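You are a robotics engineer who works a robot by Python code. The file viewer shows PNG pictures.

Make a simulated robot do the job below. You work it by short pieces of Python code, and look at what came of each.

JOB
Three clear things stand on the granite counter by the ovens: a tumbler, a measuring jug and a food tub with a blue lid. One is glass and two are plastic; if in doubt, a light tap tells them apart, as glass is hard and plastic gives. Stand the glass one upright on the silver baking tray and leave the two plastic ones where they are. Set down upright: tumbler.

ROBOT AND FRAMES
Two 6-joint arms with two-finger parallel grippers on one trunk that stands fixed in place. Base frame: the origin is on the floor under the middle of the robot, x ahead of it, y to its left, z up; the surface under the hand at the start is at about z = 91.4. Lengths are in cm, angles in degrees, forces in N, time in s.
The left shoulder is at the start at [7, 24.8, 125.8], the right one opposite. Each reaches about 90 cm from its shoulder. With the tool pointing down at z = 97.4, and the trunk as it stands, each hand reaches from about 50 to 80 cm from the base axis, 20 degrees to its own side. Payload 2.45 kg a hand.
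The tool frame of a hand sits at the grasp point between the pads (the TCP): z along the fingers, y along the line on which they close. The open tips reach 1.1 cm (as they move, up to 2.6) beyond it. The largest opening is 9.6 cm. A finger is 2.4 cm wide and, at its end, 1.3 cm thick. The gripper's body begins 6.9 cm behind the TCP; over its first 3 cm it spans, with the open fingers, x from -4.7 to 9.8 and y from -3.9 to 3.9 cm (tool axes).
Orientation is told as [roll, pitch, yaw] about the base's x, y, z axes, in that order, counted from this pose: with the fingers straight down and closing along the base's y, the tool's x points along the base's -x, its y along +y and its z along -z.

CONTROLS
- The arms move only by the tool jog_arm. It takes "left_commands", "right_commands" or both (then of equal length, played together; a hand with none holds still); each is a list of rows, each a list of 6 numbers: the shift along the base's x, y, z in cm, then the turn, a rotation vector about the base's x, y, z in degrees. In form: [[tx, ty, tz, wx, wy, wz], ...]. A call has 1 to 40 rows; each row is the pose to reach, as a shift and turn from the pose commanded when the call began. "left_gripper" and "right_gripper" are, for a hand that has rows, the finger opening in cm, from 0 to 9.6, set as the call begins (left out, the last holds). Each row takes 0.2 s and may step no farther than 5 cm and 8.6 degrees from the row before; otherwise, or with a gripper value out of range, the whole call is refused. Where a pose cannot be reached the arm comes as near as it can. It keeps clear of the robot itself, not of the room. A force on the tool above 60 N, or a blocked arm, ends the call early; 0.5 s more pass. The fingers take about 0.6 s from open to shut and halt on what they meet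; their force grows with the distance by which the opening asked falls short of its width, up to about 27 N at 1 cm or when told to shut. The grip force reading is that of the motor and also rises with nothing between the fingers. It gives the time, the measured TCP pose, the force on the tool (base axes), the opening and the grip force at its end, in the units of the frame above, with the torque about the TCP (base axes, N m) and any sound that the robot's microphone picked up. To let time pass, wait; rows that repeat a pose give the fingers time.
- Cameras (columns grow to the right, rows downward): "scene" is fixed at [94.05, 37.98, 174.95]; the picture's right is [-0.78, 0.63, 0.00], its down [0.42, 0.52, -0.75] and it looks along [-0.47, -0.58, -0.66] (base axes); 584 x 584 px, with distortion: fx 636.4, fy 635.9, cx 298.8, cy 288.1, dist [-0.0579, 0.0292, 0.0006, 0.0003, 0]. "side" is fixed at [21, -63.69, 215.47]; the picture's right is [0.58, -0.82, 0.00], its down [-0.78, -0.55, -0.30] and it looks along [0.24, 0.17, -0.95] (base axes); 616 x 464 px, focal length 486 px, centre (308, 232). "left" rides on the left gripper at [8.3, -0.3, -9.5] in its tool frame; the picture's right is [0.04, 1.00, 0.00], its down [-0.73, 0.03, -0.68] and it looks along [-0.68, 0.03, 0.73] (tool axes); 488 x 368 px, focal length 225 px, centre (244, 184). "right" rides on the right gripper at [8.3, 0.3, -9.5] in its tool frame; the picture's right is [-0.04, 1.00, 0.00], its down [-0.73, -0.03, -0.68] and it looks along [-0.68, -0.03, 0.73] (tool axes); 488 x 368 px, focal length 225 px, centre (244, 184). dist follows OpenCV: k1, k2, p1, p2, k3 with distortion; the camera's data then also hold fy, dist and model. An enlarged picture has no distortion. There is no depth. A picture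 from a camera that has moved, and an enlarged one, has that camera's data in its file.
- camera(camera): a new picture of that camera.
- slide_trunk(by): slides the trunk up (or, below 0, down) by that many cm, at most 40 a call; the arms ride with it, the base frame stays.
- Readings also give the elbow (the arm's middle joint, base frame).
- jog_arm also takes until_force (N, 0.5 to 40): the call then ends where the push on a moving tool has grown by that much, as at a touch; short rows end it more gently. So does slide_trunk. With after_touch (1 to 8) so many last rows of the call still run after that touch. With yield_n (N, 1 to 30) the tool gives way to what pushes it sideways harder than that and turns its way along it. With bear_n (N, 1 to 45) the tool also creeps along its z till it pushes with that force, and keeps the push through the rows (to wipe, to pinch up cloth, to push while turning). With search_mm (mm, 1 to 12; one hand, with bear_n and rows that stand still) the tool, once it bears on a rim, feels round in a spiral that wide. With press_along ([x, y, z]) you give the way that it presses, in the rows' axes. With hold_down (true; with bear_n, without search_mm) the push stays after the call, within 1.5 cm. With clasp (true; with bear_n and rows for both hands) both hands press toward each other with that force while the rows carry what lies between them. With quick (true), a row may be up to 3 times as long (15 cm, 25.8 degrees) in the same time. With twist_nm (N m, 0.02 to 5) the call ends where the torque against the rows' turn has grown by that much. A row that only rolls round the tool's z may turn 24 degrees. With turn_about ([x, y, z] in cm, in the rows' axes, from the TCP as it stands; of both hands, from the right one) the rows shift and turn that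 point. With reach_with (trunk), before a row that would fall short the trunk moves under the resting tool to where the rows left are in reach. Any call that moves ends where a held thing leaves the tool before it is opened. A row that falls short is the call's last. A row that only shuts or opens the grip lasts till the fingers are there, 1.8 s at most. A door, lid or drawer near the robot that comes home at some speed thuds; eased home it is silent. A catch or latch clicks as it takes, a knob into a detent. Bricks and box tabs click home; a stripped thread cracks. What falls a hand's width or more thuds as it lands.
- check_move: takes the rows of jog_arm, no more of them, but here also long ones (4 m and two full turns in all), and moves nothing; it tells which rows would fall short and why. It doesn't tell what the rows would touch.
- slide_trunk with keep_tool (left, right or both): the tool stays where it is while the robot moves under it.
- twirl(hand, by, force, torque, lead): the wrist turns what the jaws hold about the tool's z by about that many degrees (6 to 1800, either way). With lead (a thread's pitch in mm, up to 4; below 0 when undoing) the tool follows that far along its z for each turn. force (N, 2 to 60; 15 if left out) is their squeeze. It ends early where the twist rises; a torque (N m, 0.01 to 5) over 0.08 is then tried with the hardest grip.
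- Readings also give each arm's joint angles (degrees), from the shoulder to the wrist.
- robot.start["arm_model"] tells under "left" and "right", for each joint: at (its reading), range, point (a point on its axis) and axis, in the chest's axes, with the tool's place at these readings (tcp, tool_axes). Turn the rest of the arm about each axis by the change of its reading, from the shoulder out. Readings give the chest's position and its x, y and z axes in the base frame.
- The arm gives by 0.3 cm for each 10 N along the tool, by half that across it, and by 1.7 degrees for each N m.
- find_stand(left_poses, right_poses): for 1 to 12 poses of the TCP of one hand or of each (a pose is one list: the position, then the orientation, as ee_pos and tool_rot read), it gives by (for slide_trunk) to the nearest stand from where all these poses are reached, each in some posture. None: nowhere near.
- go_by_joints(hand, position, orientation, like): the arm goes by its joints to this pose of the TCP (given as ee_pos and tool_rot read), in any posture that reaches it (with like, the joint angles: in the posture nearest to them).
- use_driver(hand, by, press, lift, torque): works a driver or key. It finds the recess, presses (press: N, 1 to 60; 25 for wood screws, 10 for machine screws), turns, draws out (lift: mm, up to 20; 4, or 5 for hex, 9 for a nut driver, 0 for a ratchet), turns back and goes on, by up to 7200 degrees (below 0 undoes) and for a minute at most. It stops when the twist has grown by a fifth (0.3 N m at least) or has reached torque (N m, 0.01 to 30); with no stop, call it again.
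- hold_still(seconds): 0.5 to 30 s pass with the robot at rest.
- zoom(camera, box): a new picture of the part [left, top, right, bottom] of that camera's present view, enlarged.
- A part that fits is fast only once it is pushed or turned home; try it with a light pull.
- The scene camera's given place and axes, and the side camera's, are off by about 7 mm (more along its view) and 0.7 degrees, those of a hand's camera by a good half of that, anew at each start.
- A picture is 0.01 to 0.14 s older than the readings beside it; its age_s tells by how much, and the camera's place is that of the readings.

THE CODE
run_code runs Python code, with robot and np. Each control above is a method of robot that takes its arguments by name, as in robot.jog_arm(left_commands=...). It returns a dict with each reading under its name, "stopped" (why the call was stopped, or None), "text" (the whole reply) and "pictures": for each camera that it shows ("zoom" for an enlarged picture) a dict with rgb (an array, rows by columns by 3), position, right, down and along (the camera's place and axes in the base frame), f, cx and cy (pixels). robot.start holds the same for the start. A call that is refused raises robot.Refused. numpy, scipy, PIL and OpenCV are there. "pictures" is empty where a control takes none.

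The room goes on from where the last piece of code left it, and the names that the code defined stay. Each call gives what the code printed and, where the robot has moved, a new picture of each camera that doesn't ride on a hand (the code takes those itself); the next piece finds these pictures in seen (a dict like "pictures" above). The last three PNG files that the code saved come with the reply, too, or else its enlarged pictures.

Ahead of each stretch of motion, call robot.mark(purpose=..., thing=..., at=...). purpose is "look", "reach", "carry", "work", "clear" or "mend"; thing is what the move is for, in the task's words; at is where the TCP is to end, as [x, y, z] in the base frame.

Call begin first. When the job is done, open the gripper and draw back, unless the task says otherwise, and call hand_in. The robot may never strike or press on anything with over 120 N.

Request:
begin()

```text
The code runs in /workdir/runs/start0.
t: 0.0
left_ee_pos: [56.34, 24.69, 114.64]
left_tool_rot: [0.0, 0.1, 0.0]
left_contact_force: [-0.5, -0.2, -0.1]
left_wrist_torque: [0.03, 0.01, -0.01]
left_opening: 9.61
left_finger_force: 0.1
left_joint angles: [144.7, 0.1, 0.0, 98.3, 0.0, -46.3, 0.0]
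left_elbow: [31.21, 24.82, 154.73]
right_ee_pos: [40.59, -43.08, 114.75]
right_tool_rot: [0.1, 0.2, 0.0]
right_contact_force: [0.0, 0.4, 0.0]
right_wrist_torque: [0.0, 0.01, -0.01]
right_opening: 9.61
right_finger_force: 0.0
right_joint angles: [170.2, 49.9, 0.0, 122.0, -59.3, -61.3, 27.6]
right_elbow: [13.95, -53.55, 149.39]
trunk travel left (down, up): [-74.3, 9.7]
chest position: [0.41, -0.21, 125.75]
chest axes: [[1.0, 0.0002, -0.0032], [-0.0002, 1.0, 0.0012], [0.0032, -0.0012, 1.0]]
at 0 s; pictures: scene, side
```

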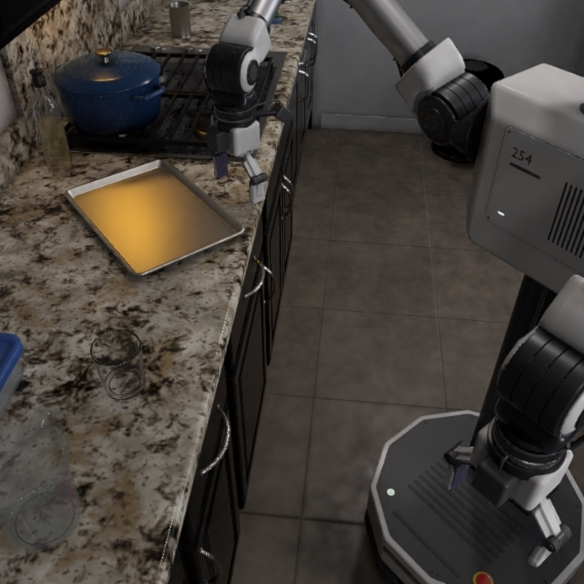

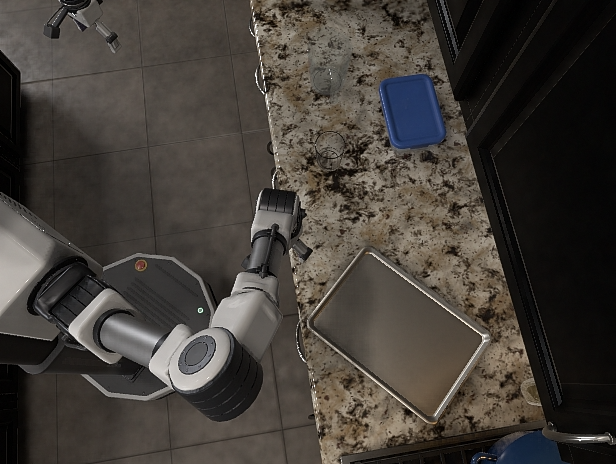

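```python
from PIL import Image
import cv2
print(robot.start.keys())
for k,v in robot.start['pictures'].items():
    print(k,{a:b for a,b in v.items() if a!='rgb'})
z1=robot.zoom(camera='scene',box=[60,300,180,420])
z2=robot.zoom(camera='side',box=[285,105,375,195])
z3=robot.zoom(camera='side',box=[270,10,460,200])
for i,z in enumerate([z1,z2,z3]):
    p=z['pictures']['zoom']
    print({a:b for a,b in p.items() if a!='rgb'}, p['rgb'].shape)
    Image.fromarray(p['rgb']).save(f'z{i}.png')
```

```text
dict_keys(['stopped', 'text', 't', 'left_ee_pos', 'left_tool_rot', 'left_contact_force', 'left_wrist_torque', 'left_opening', 'left_finger_force', 'left_joint angles', 'left_elbow', 'right_ee_pos', 'right_tool_rot', 'right_contact_force', 'right_wrist_torque', 'right_opening', 'right_finger_force', 'right_joint angles', 'right_elbow', 'trunk travel left (down, up)', 'chest position', 'chest axes', 'pictures', 'arm_model'])
scene {'position': array([ 94.05,  37.98, 174.95]), 'right': array([-0.7786,  0.6275,  0.    ]), 'down': array([ 0.4166,  0.5169, -0.7478]), 'along': array([-0.4693, -0.5823, -0.6639]), 'f': 636.4, 'cx': 298.8, 'cy': 288.1, 'fy': 635.9, 'dist': array([-0.0579,  0.0292,  0.0006,  0.0003,  0.    ]), 'model': 'radial', 'age_s': 0.101}
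right {'position': array([ 32.49, -42.73, 124.27]), 'right': array([0.0397, 0.9992, 0.0013]), 'down': array([ 0.7364, -0.0302,  0.6758]), 'along': array([ 0.6753, -0.026 , -0.737 ]), 'f': 224.7, 'cx': 244.0, 'cy': 184.0, 'age_s': 0.11}
left {'position': array([ 48.09,  24.42, 124.18]), 'right': array([-4.060e-02,  9.992e-01,  9.000e-04]), 'down': array([0.7346, 0.0293, 0.6778]), 'along': array([ 0.6772,  0.0282, -0.7353]), 'f': 224.7, 'cx': 244.0, 'cy': 184.0, 'age_s': 0.109}
side {'position': array([ 21.  , -63.69, 215.47]), 'right': array([ 0.5772, -0.8166,  0.    ]), 'down': array([-0.7793, -0.5508, -0.2987]), 'along': array([ 0.244 ,  0.1724, -0.9543]), 'f': 486.1, 'cx': 308.0, 'cy': 232.0, 'age_s': 0.093}
{'position': array([ 94.05,  37.98, 174.95]), 'right': array([-0.7786,  0.6275,  0.    ]), 'down': array([ 0.4166,  0.5169, -0.7478]), 'along': array([-0.4693, -0.5823, -0.6639]), 'f': 3043.5, 'cx': 1153.4, 'cy': -55.2, 'age_s': 0.101} (584, 584, 3)
{'position': array([ 21.  , -63.69, 215.47]), 'right': array([ 0.5772, -0.8166,  0.    ]), 'down': array([-0.7793, -0.5508, -0.2987]), 'along': array([ 0.244 ,  0.1724, -0.9543]), 'f': 2506.1, 'cx': 194.6, 'cy': 654.8, 'age_s': 0.093} (464, 616, 3)
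{'position': array([ 21.  , -63.69, 215.47]), 'right': array([ 0.5772, -0.8166,  0.    ]), 'down': array([-0.7793, -0.5508, -0.2987]), 'along': array([ 0.244 ,  0.1724, -0.9543]), 'f': 1187.1, 'cx': 168.8, 'cy': 542.1, 'age_s': 0.093} (464, 616, 3)
at 0 s; pictures: z0.png, z1.png, z2.png
```

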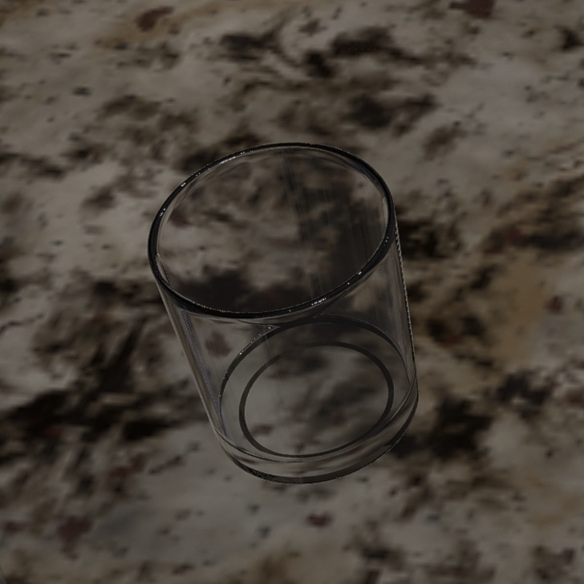

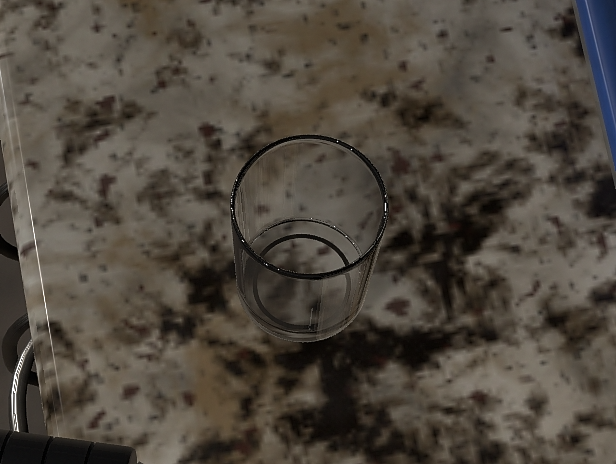

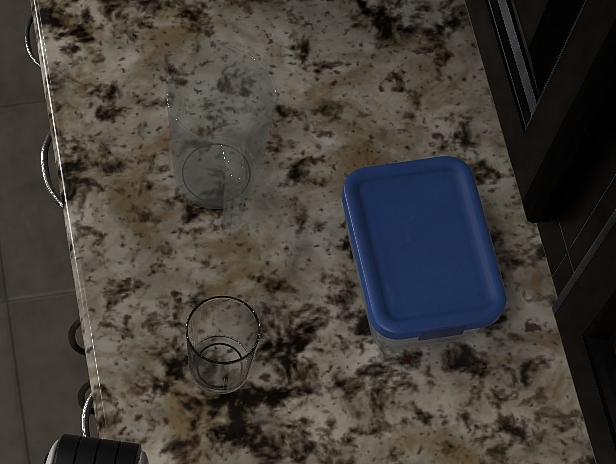

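```python
def ray(p,u,v):
    if 'dist' in p and p.get('dist') is not None:
        K=np.array([[p['f'],0,p['cx']],[0,p.get('fy',p['f']),p['cy']],[0,0,1]])
        x,y=cv2.undistortPoints(np.array([[[u,v]]],float),K,np.array(p['dist']))[0,0]
    else:
        x=(u-p['cx'])/p['f']; y=(v-p['cy'])/p['f']
    d=np.array(p['along'])+x*np.array(p['right'])+y*np.array(p['down'])
    return np.array(p['position'],float),d/np.linalg.norm(d)
def onz(p,u,v,z):
    o,d=ray(p,u,v); return o+d*(z-o[2])/d[2]
def tri(rs):
    A=np.zeros((3,3));b=np.zeros(3)
    for o,d in rs:
        M=np.eye(3)-np.outer(d,d);A+=M;b+=M@o
    x=np.linalg.solve(A,b)
    return x,[np.linalg.norm(np.cross(x-o,d)) for o,d in rs]
def proj(p,X):
    d=np.array(X,float)-np.array(p['position'])
    c=np.stack([d@p['right'],d@p['down'],d@p['along']],-1)
    if 'dist' in p and p.get('dist') is not None:
        K=np.array([[p['f'],0,p['cx']],[0,p.get('fy',p['f']),p['cy']],[0,0,1]])
        return cv2.projectPoints(c.reshape(-1,3),np.zeros(3),np.zeros(3),K,np.array(p['dist']))[0].reshape(-1,2)
    return np.stack([p['cx']+p['f']*c[...,0]/c[...,2],p['cy']+p['f']*c[...,1]/c[...,2]],-1)
P1=z1['pictures']['zoom'];P2=z2['pictures']['zoom']
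print('rim',tri([ray(P1,272,231),ray(P2,309.5,206.5)]))
print('base',tri([ray(P1,317,400),ray(P2,302,283)]))
S=robot.start['pictures']['scene'];D=robot.start['pictures']['side']
for a,b in [((139,277),(366,246)),((245,231),(305,323)),((162,158),(433,424)),((64,193),(493,335))]:
    print(tri([ray(S,*a),ray(D,*b)]))
for zz in (99,100,101):
    print(zz,[onz(P2,*q,zz).round(2) for q in [(230,206),(389,206),(310,134),(310,279)]])
    print(zz,[onz(P1,*q,zz).round(2) for q in [(148,250),(396,212)]])
z4=robot.zoom(camera='scene',box=[0,390,180,570])
z5=robot.zoom(camera='scene',box=[50,120,260,330])
z6=robot.zoom(camera='side',box=[280,230,520,440])
for i,z in enumerate([z4,z5,z6]):
    Image.fromarray(z['pictures']['zoom']['rgb']).save(f'z{i}.png')
```

```text
rim (array([ 73.2841594 , -34.06284751, 100.89031181]), [np.float64(0.16264956341247752), np.float64(0.16264956341248973)])
base (array([ 73.28049676, -34.11312116,  92.20653444]), [np.float64(0.233702782277716), np.float64(0.2337027822777413)])
(array([ 58.36016686, -56.35408767,  92.78675847]), [np.float64(0.3961177521279049), np.float64(0.3961177521279103)])
(array([ 33.03600564, -55.08704499,  93.13626368]), [np.float64(0.7081719694245769), np.float64(0.7081719694245822)])
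(array([ 31.44694823, -93.29275951,  93.24710312]), [np.float64(0.9386004875857376), np.float64(0.9386004875857676)])
(array([ 57.53011506, -94.75043633,  92.78671411]), [np.float64(0.5780538582716985), np.float64(0.578053858271687)])
99 [array([ 71.65, -30.14,  99.  ]), array([ 76.38, -36.84,  99.  ]), array([ 77.46, -31.15,  99.  ]), array([ 70.61, -35.85,  99.  ])]
99 [array([ 76.54, -37.85,  99.  ]), array([ 69.17, -34.17,  99.  ])]
100 [array([ 71.21, -30.43, 100.  ]), array([ 75.91, -37.07, 100.  ]), array([ 76.98, -31.43, 100.  ]), array([ 70.19, -36.09, 100.  ])]
100 [array([ 76.77, -36.86, 100.  ]), array([ 69.5 , -33.22, 100.  ])]
101 [array([ 70.78, -30.71, 101.  ]), array([ 75.43, -37.3 , 101.  ]), array([ 76.49, -31.71, 101.  ]), array([ 69.76, -36.33, 101.  ])]
101 [array([ 77.  , -35.86, 101.  ]), array([ 69.83, -32.27, 101.  ])]
at 0 s; pictures: z0.png, z1.png, z2.png
```

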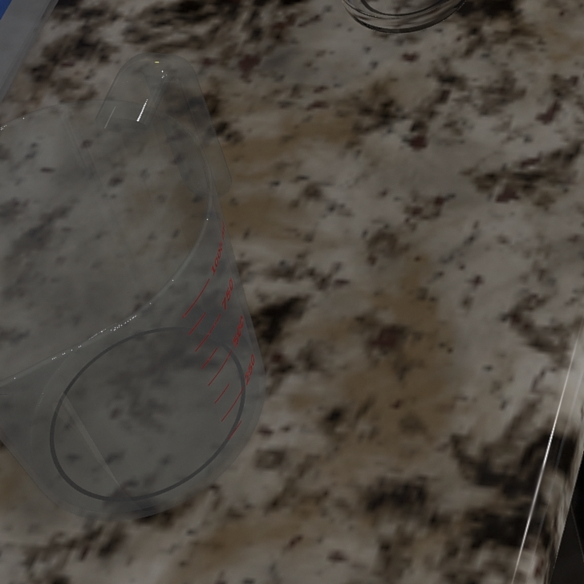

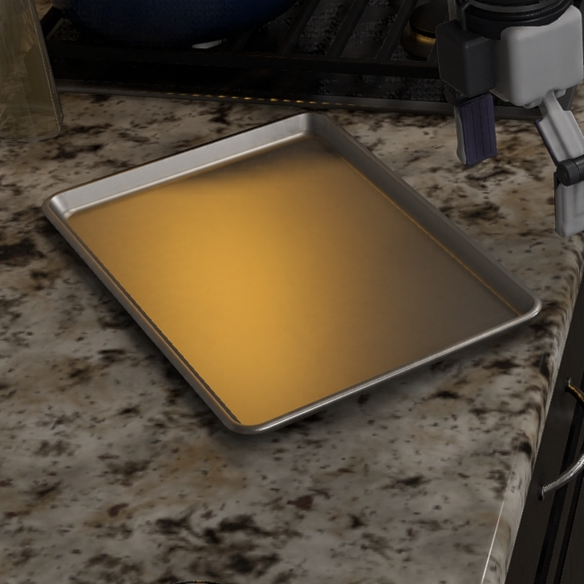

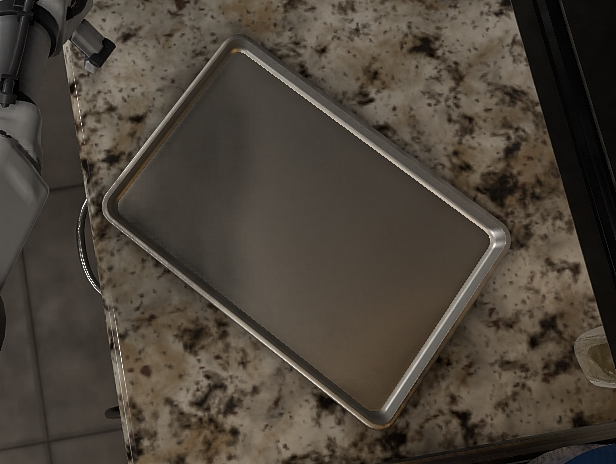

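```python
from scipy.spatial.transform import Rotation as Rot
print('edge',onz(D,252,5,91.4),onz(D,300,320,91.4),onz(D,322,460,91.4))
for zz in (135,140,145):
    print('cab',zz,onz(D,430,5,zz),onz(D,466,135,zz),onz(D,545,425,zz))
P3=z3['pictures']['zoom']
print('jug base',onz(P3,216,175,91.6),'jug rim',onz(P3,222,95,106),'handle',onz(P3,236,225,95),onz(P3,240,170,104))
print('tub',[onz(P3,*q,99).round(1) for q in [(343,172),(470,155),(508,320),(378,340)]])
r=robot.camera(camera='right')
Image.fromarray(r['pictures']['right']['rgb']).resize((976,736)).save('r.png')
print(proj(r['pictures']['right'],[73.3,-34.1,100.7])*2)
cur=np.array(robot.start['right_ee_pos'])
for yaw in (0,-15,-30,-45):
  for pitch in (0,-10,-20):
    R=Rot.from_euler('xyz',[0,pitch,yaw],degrees=True)
    rows=[list(np.array(p)-cur)+list(R.as_rotvec(degrees=True)) for p in ([73.3,-34.1,106],[73.3,-34.1,97.5],[73.3,-34.1,104])]
    c=robot.check_move(right_commands=[[float(x) for x in r_] for r_ in rows])
    print(yaw,pitch,c['text'])
```

```text
edge [103.44167096  16.05104571  91.4       ] [ 32.49459764 -53.09304224  91.4       ] [  9.10787402 -76.09986323  91.4       ]
cab 135 [ 95.34405569 -41.50224854 135.        ] [ 73.80613202 -62.17122336 135.        ] [ 37.2009315  -97.02305639 135.        ]
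cab 140 [ 90.72469098 -42.88088353 140.        ] [ 70.52502527 -62.26559249 140.        ] [ 36.19428731 -94.95190836 140.        ]
cab 145 [ 86.10532627 -44.25951851 145.        ] [ 67.24391852 -62.35996161 145.        ] [ 35.18764313 -92.88076033 145.        ]
jug base [ 93.9974892  -19.10159811  91.6       ] jug rim [ 94.2630644 -19.0524337 106.       ] handle [ 87.7904273  -26.04045306  95.        ] [ 88.72258978 -25.34422415 104.        ]
tub [array([ 98.3, -33.4,  99. ]), array([108.6, -44. ,  99. ]), array([ 92.9, -58.2,  99. ]), array([ 82.7, -47.9,  99. ])]
[590.66135023 507.3590757 ]
0 0 every row is in reach
0 -10 every row is in reach
0 -20 every row is in reach
-15 0 every row is in reach
-15 -10 every row is in reach
-15 -20 every row is in reach
-30 0 every row is in reach
-30 -10 every row is in reach
-30 -20 every row is in reach
-45 0 every row is in reach
-45 -10 every row is in reach
-45 -20 every row is in reach
at 0 s; pictures: scene, side, r.png
```

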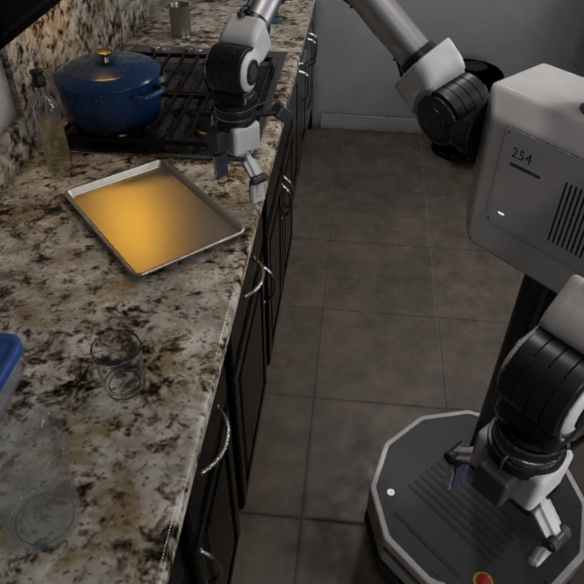

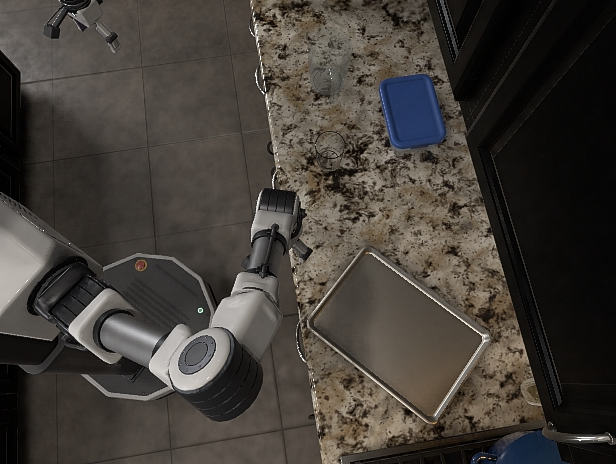

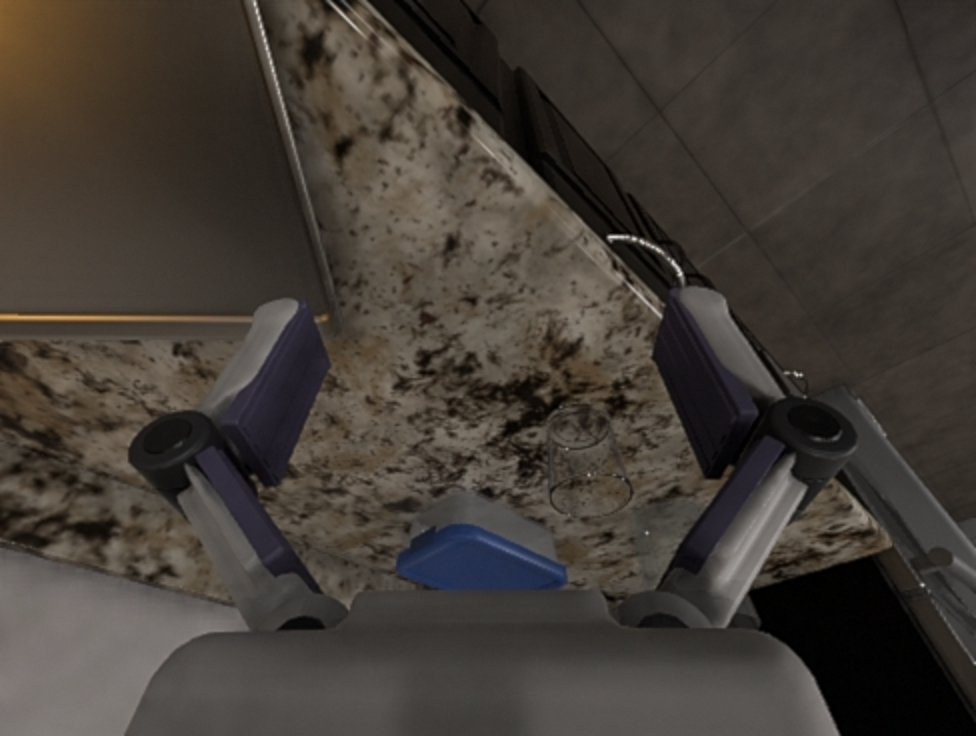

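```python
z7=robot.zoom(camera='right',box=[255,195,335,265])
P7=z7['pictures']['zoom']
print({a:b for a,b in P7.items() if a!='rgb'})
def circ(c,r,n=72):
    t=np.linspace(0,2*np.pi,n,endpoint=False)
    return np.stack([c[0]+r*np.cos(t),c[1]+r*np.sin(t),np.full(n,c[2])],1)
def overlay(p,circles,name,s=2,gain=1.6):
    im=np.clip(p['rgb'].astype(float)*gain,0,255).astype(np.uint8)
    im=cv2.resize(im,None,fx=s,fy=s,interpolation=cv2.INTER_CUBIC)
    for c,r in circles:
        for q in proj(p,circ(c,r,36)):
            cv2.circle(im,(int(round((q[0]+.5)*s)),int(round((q[1]+.5)*s))),2,(255,0,0),-1)
    Image.fromarray(im).save(name)
cs=[([73.28,-34.06,100.9],4.03),([73.28,-34.06,91.5],3.6)]
overlay(P7,cs,'a.png');overlay(P1,cs,'b.png');overlay(P2,cs,'c.png')
print(robot.start['arm_model']['right'])
```

```text
{'position': array([ 32.49, -42.73, 124.27]), 'right': array([0.0397, 0.9992, 0.0013]), 'down': array([ 0.7364, -0.0302,  0.6758]), 'along': array([ 0.6753, -0.026 , -0.737 ]), 'f': 1181.5, 'cx': -24.1, 'cy': -57.8, 'age_s': 0.11}
{'at': [170.22, 49.89, 0.0, 122.02, -59.33, -61.3, 27.56], 'range': [[-66.0, 170.0], [-23.0, 147.0], [0.0, 0.0], [2.0, 144.0], [-164.0, 164.0], [-115.0, 115.0], [-172.0, 172.0]], 'point': [[6.6, -17.44, 0.07], [6.59, -24.67, 0.08], [7.81, -33.28, 7.25], [13.69, -53.38, 23.47], [23.35, -51.36, 20.1], [39.84, -42.79, 9.97], [39.85, -42.8, 4.47]], 'axis': [[0.0, -1.0, 0.0012], [0.986, -0.0002, -0.1668], [0.0, 0.0, 0.0], [0.1275, 0.6452, 0.7533], [0.7791, 0.4049, -0.4787], [0.4629, -0.8864, 0.0037], [0.0032, -0.0025, -1.0]], 'slides': [False, False, False, False, False, False, False], 'tcp': [39.9, -42.84, -10.69], 'tool_axes': [[-1.0, -0.0003, -0.0032], [-0.0003, 1.0, -0.0025], [0.0032, -0.0025, -1.0]]}
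at 0 s; pictures: a.png, b.png, c.png
```

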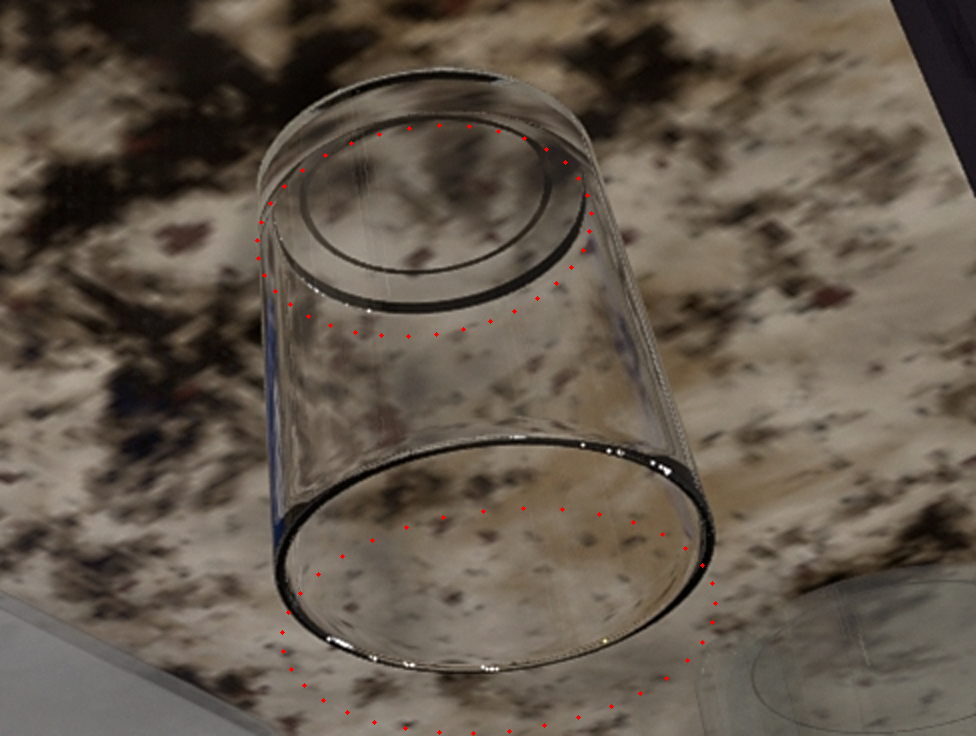

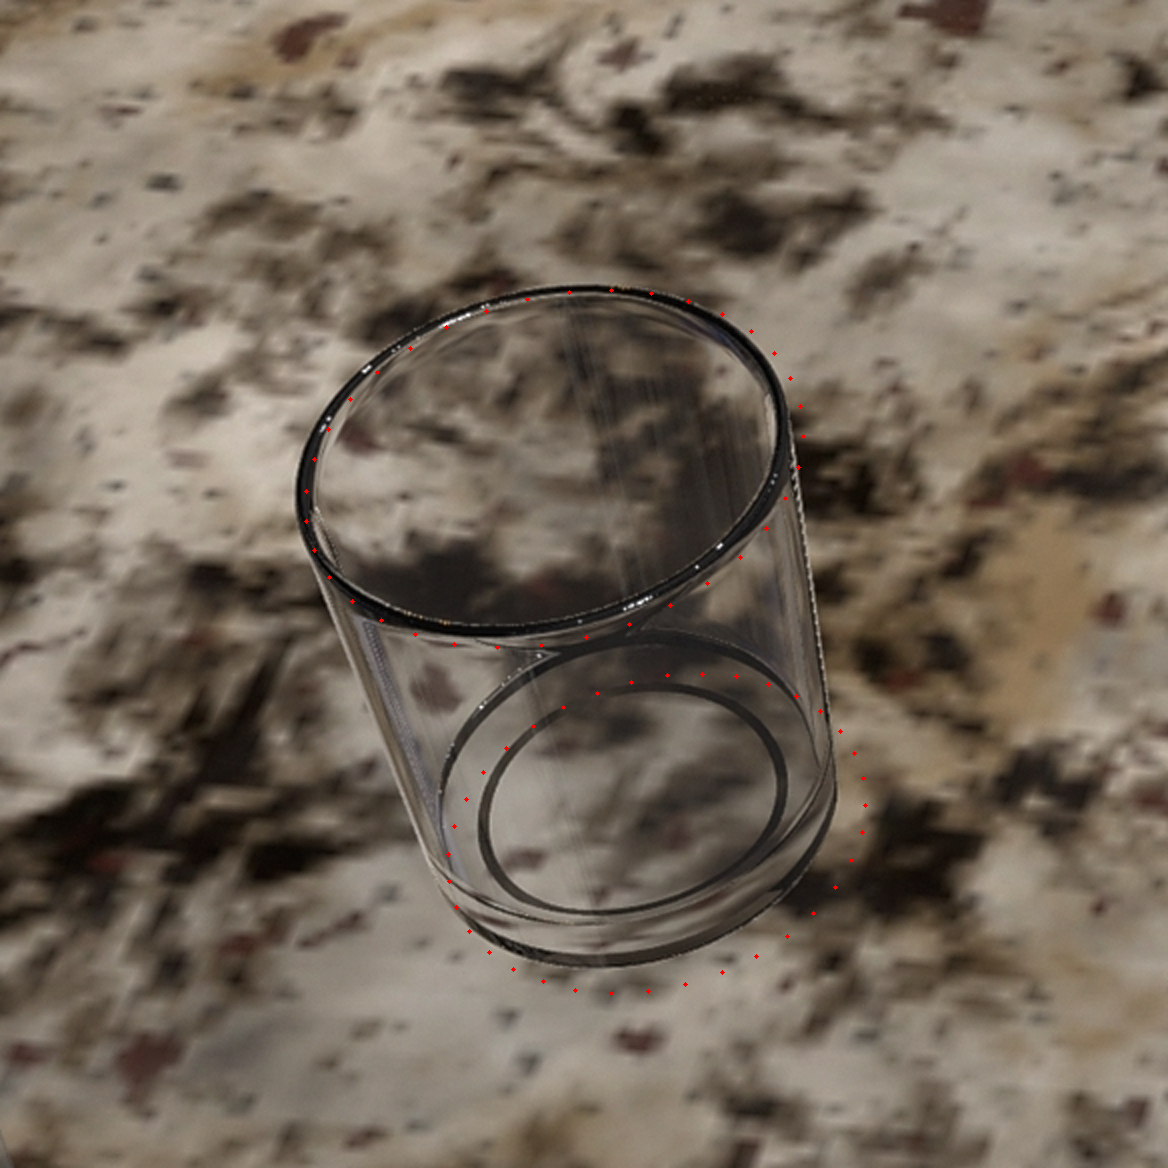

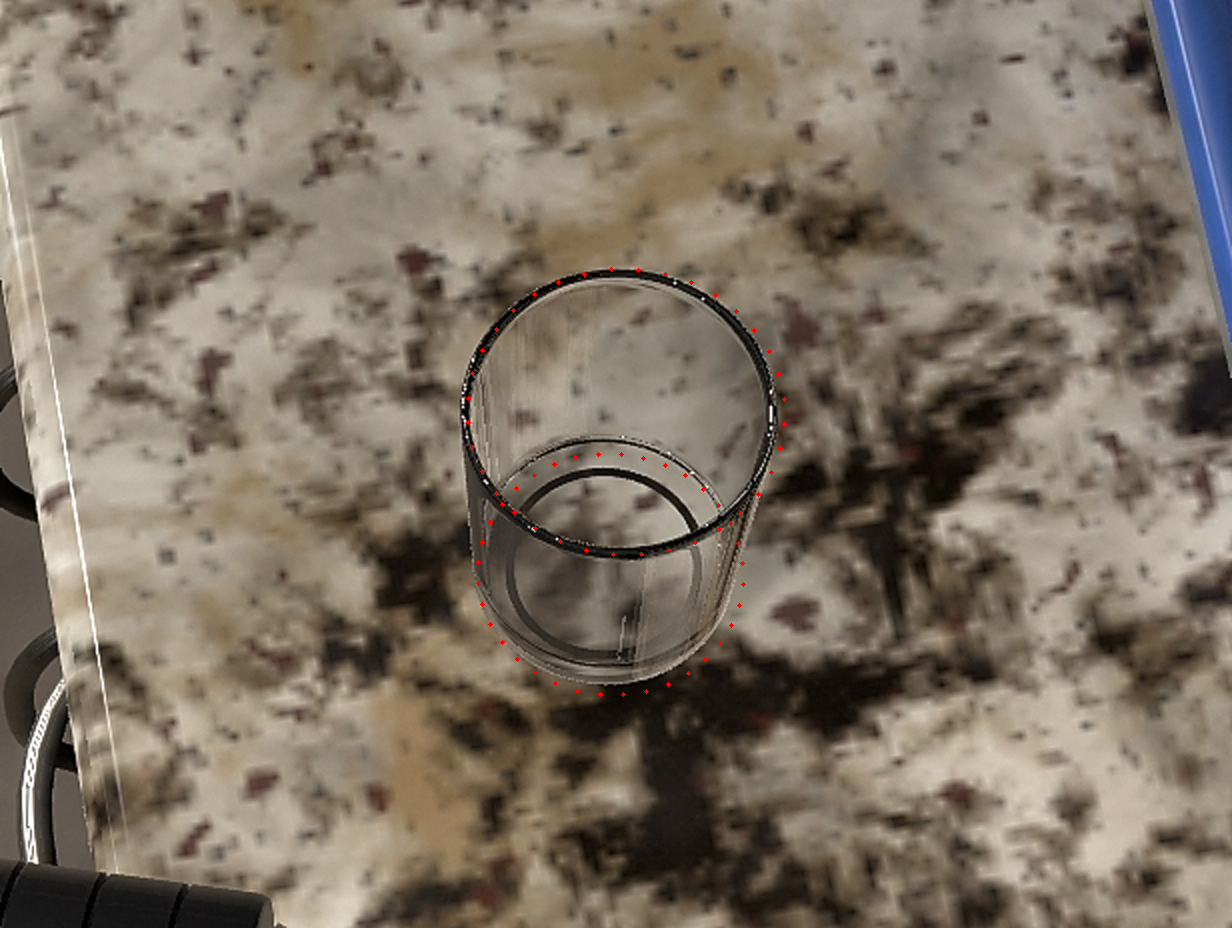

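```python
cmd_p=np.array(robot.start['right_ee_pos'],float)
cmd_R=Rot.from_euler('xyz',robot.start['right_tool_rot'],degrees=True)
def ease(n):
    s=np.arange(1,n+1)/n
    return 0.5-0.5*np.cos(np.pi*s)
def rows_to(ps,Rs):
    return [[float(x) for x in list(np.array(p)-cmd_p)+list((R*cmd_R.inv()).as_rotvec(degrees=True))] for p,R in zip(ps,Rs)]
def line(p,R,n):
    dv=(R*cmd_R.inv()).as_rotvec()
    e=ease(n)
    return [cmd_p+(np.array(p)-cmd_p)*s for s in e],[Rot.from_rotvec(dv*s)*cmd_R for s in e]
def Y(y): return Rot.from_euler('xyz',[0,0,y],degrees=True)
tgt=[72.7,-34.3,105.5]
ps,Rs=line(tgt,Y(-10),13)
rows=rows_to(ps,Rs)
print(robot.check_move(right_commands=rows)['text'])
robot.mark(purpose='reach',thing='tumbler',at=[72.7,-34.3,97.0])
r=robot.jog_arm(right_commands=rows,right_gripper=9.6)
print(r['text'])
cmd_p=np.array(tgt);cmd_R=Y(-10)
h=robot.camera(camera='right')['pictures']['right']
print({a:b for a,b in h.items() if a!='rgb'})
overlay(h,[([72.7,-34.3,100.3],4.0),([72.7,-34.3,91.4],3.5)],'a.png')
```

```text
every row is in reach
t: 3.6
left_ee_pos: [56.37, 24.71, 114.63]
left_tool_rot: [0.0, 0.1, 0.0]
left_contact_force: [0.2, 0.4, -0.2]
left_wrist_torque: [-0.03, 0.01, 0.01]
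left_opening: 9.61
left_finger_force: 0.0
left_joint angles: [145.0, -0.1, 0.0, 98.6, 0.0, -46.2, 0.0]
left_elbow: [31.05, 24.86, 154.82]
right_ee_pos: [72.58, -34.35, 105.71]
right_tool_rot: [-0.4, 0.1, -10.0]
right_contact_force: [0.1, -0.6, 1.3]
right_wrist_torque: [0.01, -0.01, 0.01]
right_opening: 9.61
right_finger_force: 0.1
right_joint angles: [111.8, 8.7, 0.0, 46.2, -3.9, -65.2, 3.5]
right_elbow: [42.57, -30.31, 136.91]
right joints allow a turn about the tool's z of: [170.0, -170.0]
trunk travel left (down, up): [-74.3, 9.7]
chest position: [0.54, -0.08, 125.72]
chest axes: [[1.0, 0.0, -0.0048], [0.0, 1.0, 0.0004], [0.0048, -0.0004, 1.0]]
{'position': array([ 64.44, -32.3 , 115.21]), 'right': array([ 0.2137,  0.9769, -0.006 ]), 'down': array([ 0.7184, -0.1531,  0.6787]), 'along': array([ 0.662 , -0.1494, -0.7345]), 'f': 224.7, 'cx': 244.0, 'cy': 184.0, 'age_s': 0.101}
at 4 s; pictures: scene, side, a.png
```

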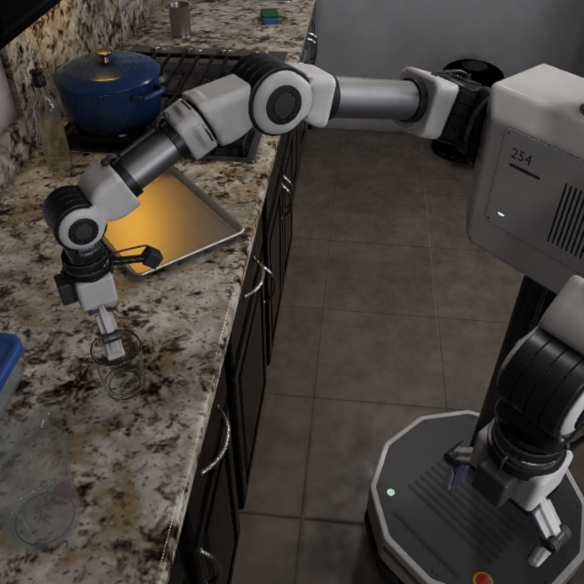

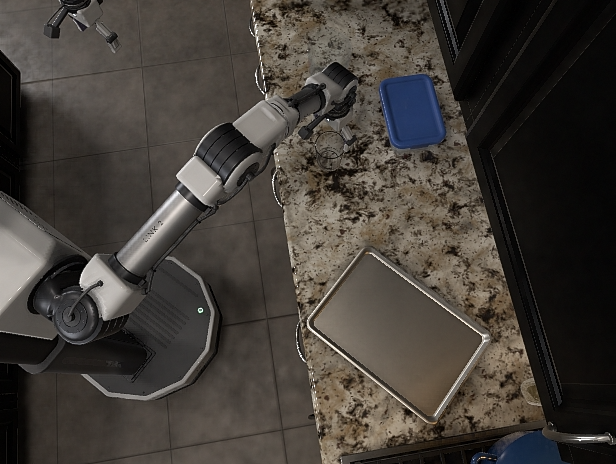

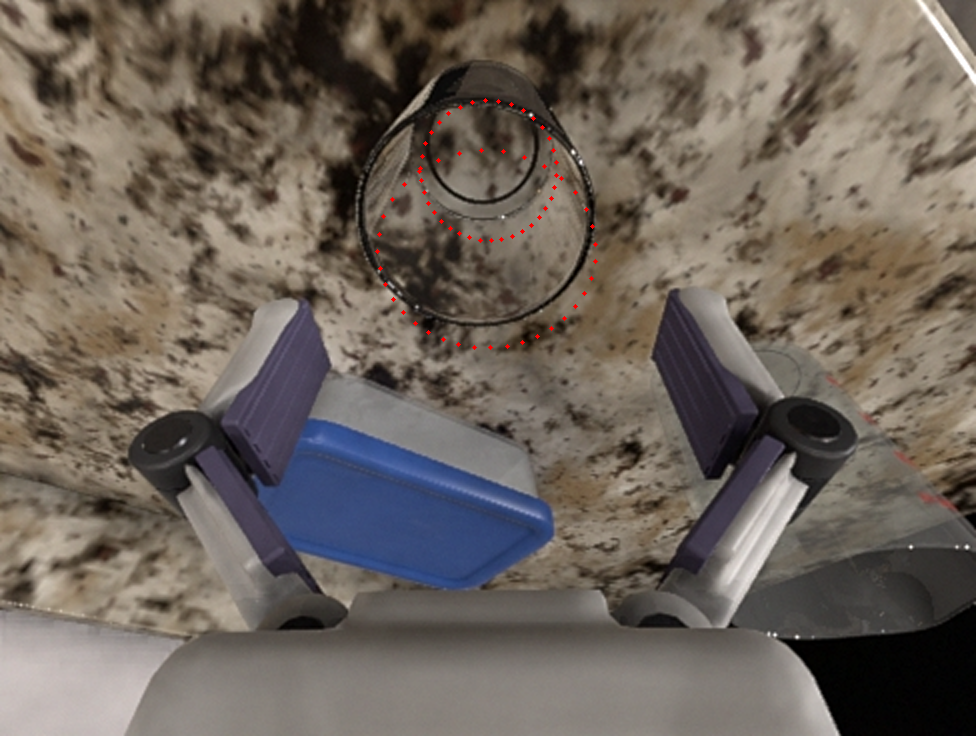

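```python
from scipy.optimize import least_squares
z8=robot.zoom(camera='right',box=[155,20,325,175]);P8=z8['pictures']['zoom']
z9=robot.zoom(camera='scene',box=[60,285,180,405]);P9=z9['pictures']['zoom']
z10=robot.zoom(camera='side',box=[285,95,375,180]);P10=z10['pictures']['zoom']
for nm,p in (('a',P8),('b',P9),('c',P10)):
    overlay(p,[],nm+'.png')
```

```text
at 4 s; pictures: a.png, b.png, c.png
```

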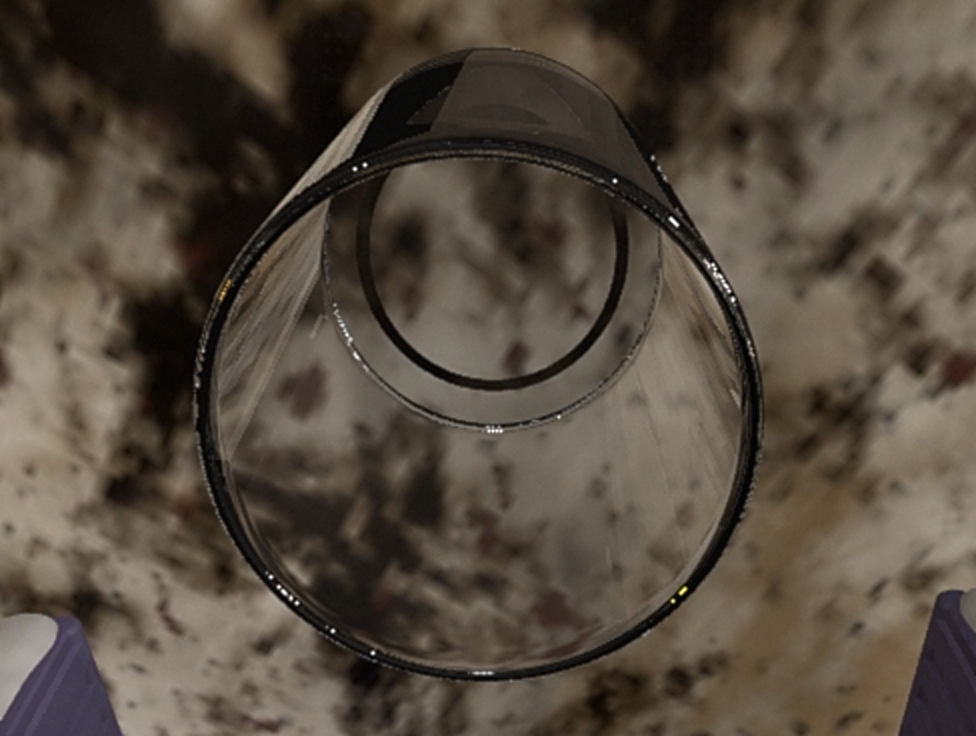

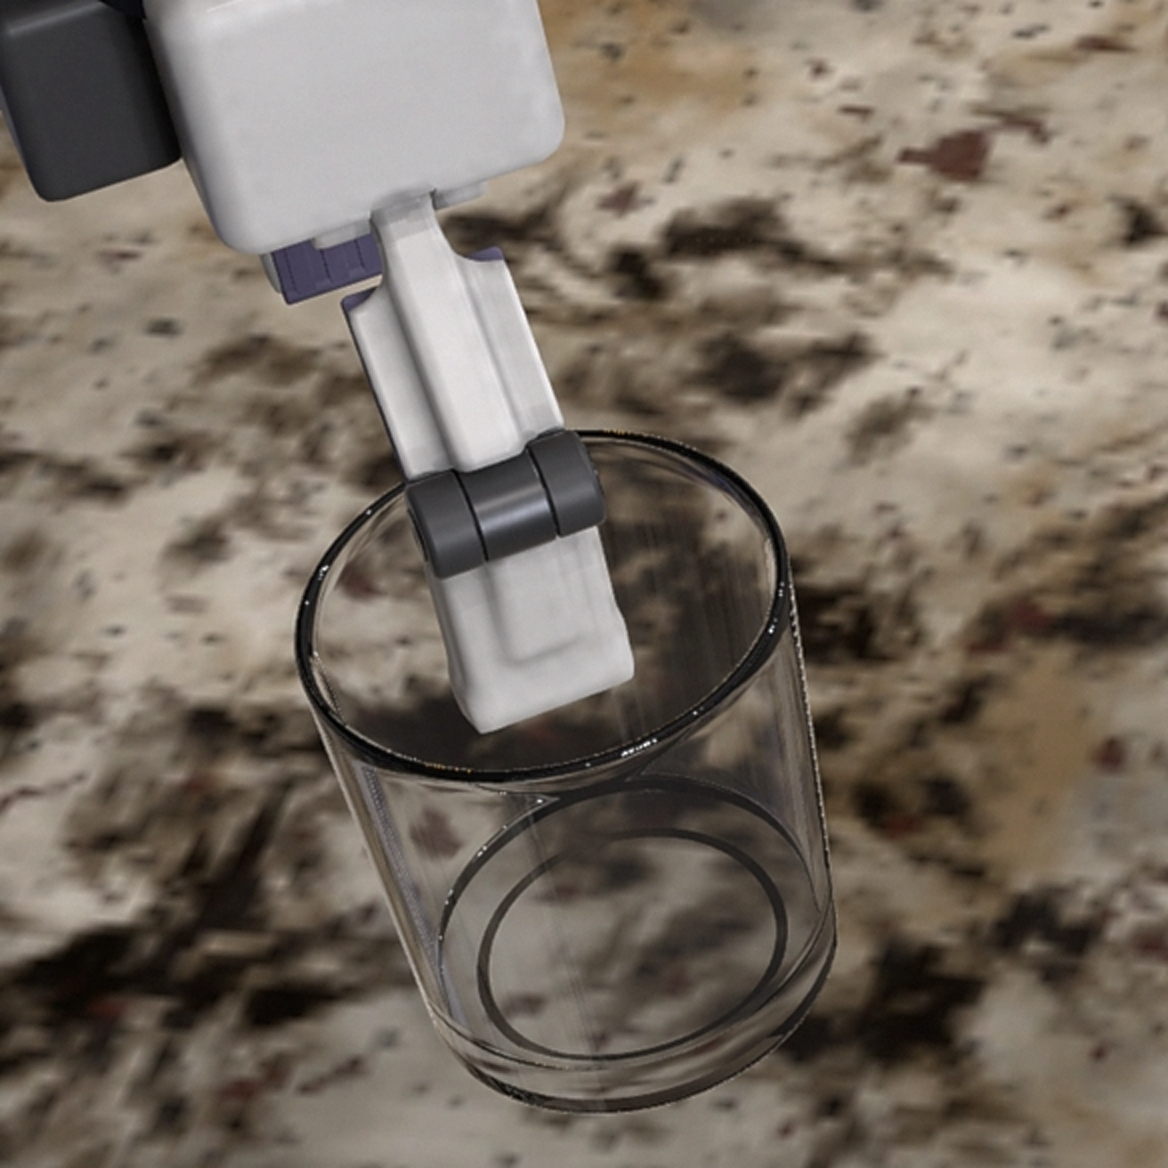

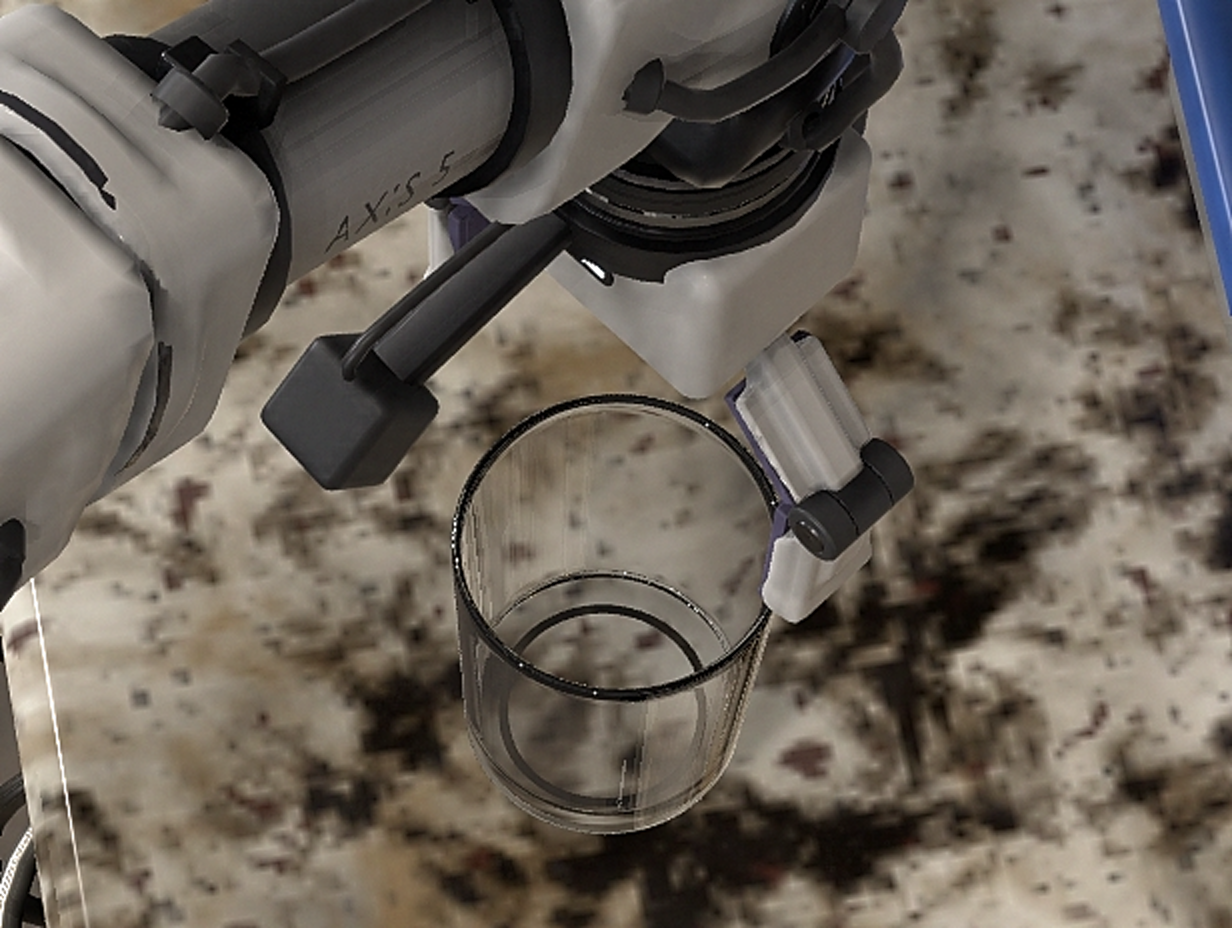

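```python
e8=np.array([(480,136),(195,420),(764,420),(485,682),(240,256),(718,256),(262,585),(700,590),(350,158),(620,165)])/2
e7=np.array([(520,435),(714,535),(465,673),(274,580),(400,457),(650,455),(620,640),(330,645)])/2
def res(x,sets):
    out=[]
    for p,e in sets:
        for u,v in e:
            q=onz(p,u,v,x[2]); out.append(np.hypot(q[0]-x[0],q[1]-x[1])-x[3])
    return out
f=least_squares(res,[72,-34,100,4],args=([(P8,e8),(P7,e7)],));print(f.x,np.round(f.fun,2))
for zz in (99.5,100,100.5,101):
    for s in ((P8,e8),(P7,e7)):
        g=least_squares(lambda x:res([x[0],x[1],zz,x[2]],[s]),[72,-34,4]);print(zz,g.x.round(2))
# finger tips
Rt=Rot.from_euler('xyz',r['right_tool_rot'],degrees=True).as_matrix()@np.diag([-1,1,-1])
T=np.array(r['right_ee_pos'])
for sx in (-1,1):
    for sy in (-1,1):
        X=T+Rt@np.array([sx*1.2,sy*4.8,1.1])
        print(sx,sy,X.round(1),'hand',(proj(h,X)*2).round(),'scene',(proj(P9,X)*2).round(),'side',(proj(P10,X)*2).round())
```

```text
[ 71.18661098 -34.28556453 100.79357154   4.03088772] [ 0.01 -0.02  0.02  0.04 -0.01  0.07  0.05  0.08  0.05  0.1  -0.05 -0.13
 -0.03  0.02 -0.06 -0.03 -0.09 -0.02]
99.5 [ 71.8  -34.43   4.43]
99.5 [ 73.32 -33.87   4.2 ]
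100 [ 71.57 -34.36   4.29]
100 [ 72.5  -34.05   4.12]
100.5 [ 71.34 -34.29   4.15]
100.5 [ 71.67 -34.23   4.03]
101 [ 71.1  -34.23   4.01]
101 [ 70.85 -34.41   3.95]
-1 -1 [ 72.9 -39.3 104.6] hand [334. 368.] scene [386. 264.] side [811. 596.]
-1 1 [ 74.6 -29.8 104.6] hand [635. 358.] scene [557. 639.] side [516. 335.]
1 -1 [ 70.6 -38.9 104.6] hand [311. 306.] scene [528. 216.] side [738. 662.]
1 1 [ 72.2 -29.4 104.6] hand [651. 294.] scene [706. 585.] side [444. 399.]
at 4 s; pictures: none, as the robot has not moved
```

```python
G=np.array([71.4,-34.42,98.2])
n=8;e=ease(n)
ps=[]
for s in e:
    sx=min(1,s/0.45); sx=0.5-0.5*np.cos(np.pi*sx)
    ps.append(np.array([cmd_p[0]+(G[0]-cmd_p[0])*sx,cmd_p[1]+(G[1]-cmd_p[1])*sx,cmd_p[2]+(G[2]-cmd_p[2])*s]))
robot.mark(purpose='reach',thing='tumbler',at=G.tolist())
r=robot.jog_arm(right_commands=rows_to(ps,[cmd_R]*n))
cmd_p=G.copy()
print({k:r[k] for k in ('stopped','right_ee_pos','right_tool_rot','right_contact_force')})
h=robot.camera(camera='right')['pictures']['right'];overlay(h,[([71.3,-34.3,100.7],4.03)],'a.png')
if r['stopped'] is None and np.linalg.norm(r['right_contact_force'])<4:
    r=robot.jog_arm(right_commands=[[0,0,0,0,0,0]],right_gripper=7.0)
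    print(r['text'])
    h=robot.camera(camera='right')['pictures']['right'];overlay(h,[],'b.png')
    overlay(robot.zoom(camera='scene',box=[55,290,185,420])['pictures']['zoom'],[],'c.png',s=1)
```

```text
{'stopped': None, 'right_ee_pos': [71.35, -34.41, 98.28], 'right_tool_rot': [-0.4, 0.1, -10.0], 'right_contact_force': [-0.1, 0.2, 0.1]}
t: 6.3
left_ee_pos: [56.35, 24.72, 114.63]
left_tool_rot: [0.0, 0.1, 0.0]
left_contact_force: [-0.3, 0.8, -0.2]
left_mean force: [-0.37, 0.19, 0.16]
left_wrist_torque: [0.0, -0.03, -0.02]
left_opening: 9.61
left_finger_force: 0.0
left_joint angles: [145.0, -0.1, 0.0, 98.6, 0.0, -46.2, 0.0]
left_elbow: [31.05, 24.86, 154.82]
right_ee_pos: [71.31, -34.38, 98.44]
right_tool_rot: [0.1, -0.2, -9.9]
right_contact_force: [1.3, 0.1, 1.9]
right_mean force: [0.46, -0.12, 1.02]
right_wrist_torque: [0.07, -0.09, -0.04]
right_opening: 7.74
right_finger_force: 18.3
right_joint angles: [107.4, 9.1, 0.0, 50.6, -3.3, -56.3, 3.1]
right_elbow: [43.55, -30.72, 134.03]
right joints allow a turn about the tool's z of: [170.0, -170.0]
trunk travel left (down, up): [-74.3, 9.7]
chest position: [0.52, -0.07, 125.73]
chest axes: [[1.0, 0.0, -0.0046], [0.0, 1.0, 0.0003], [0.0046, -0.0003, 1.0]]
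at 6 s; pictures: scene, side, a.png, b.png, c.png
```

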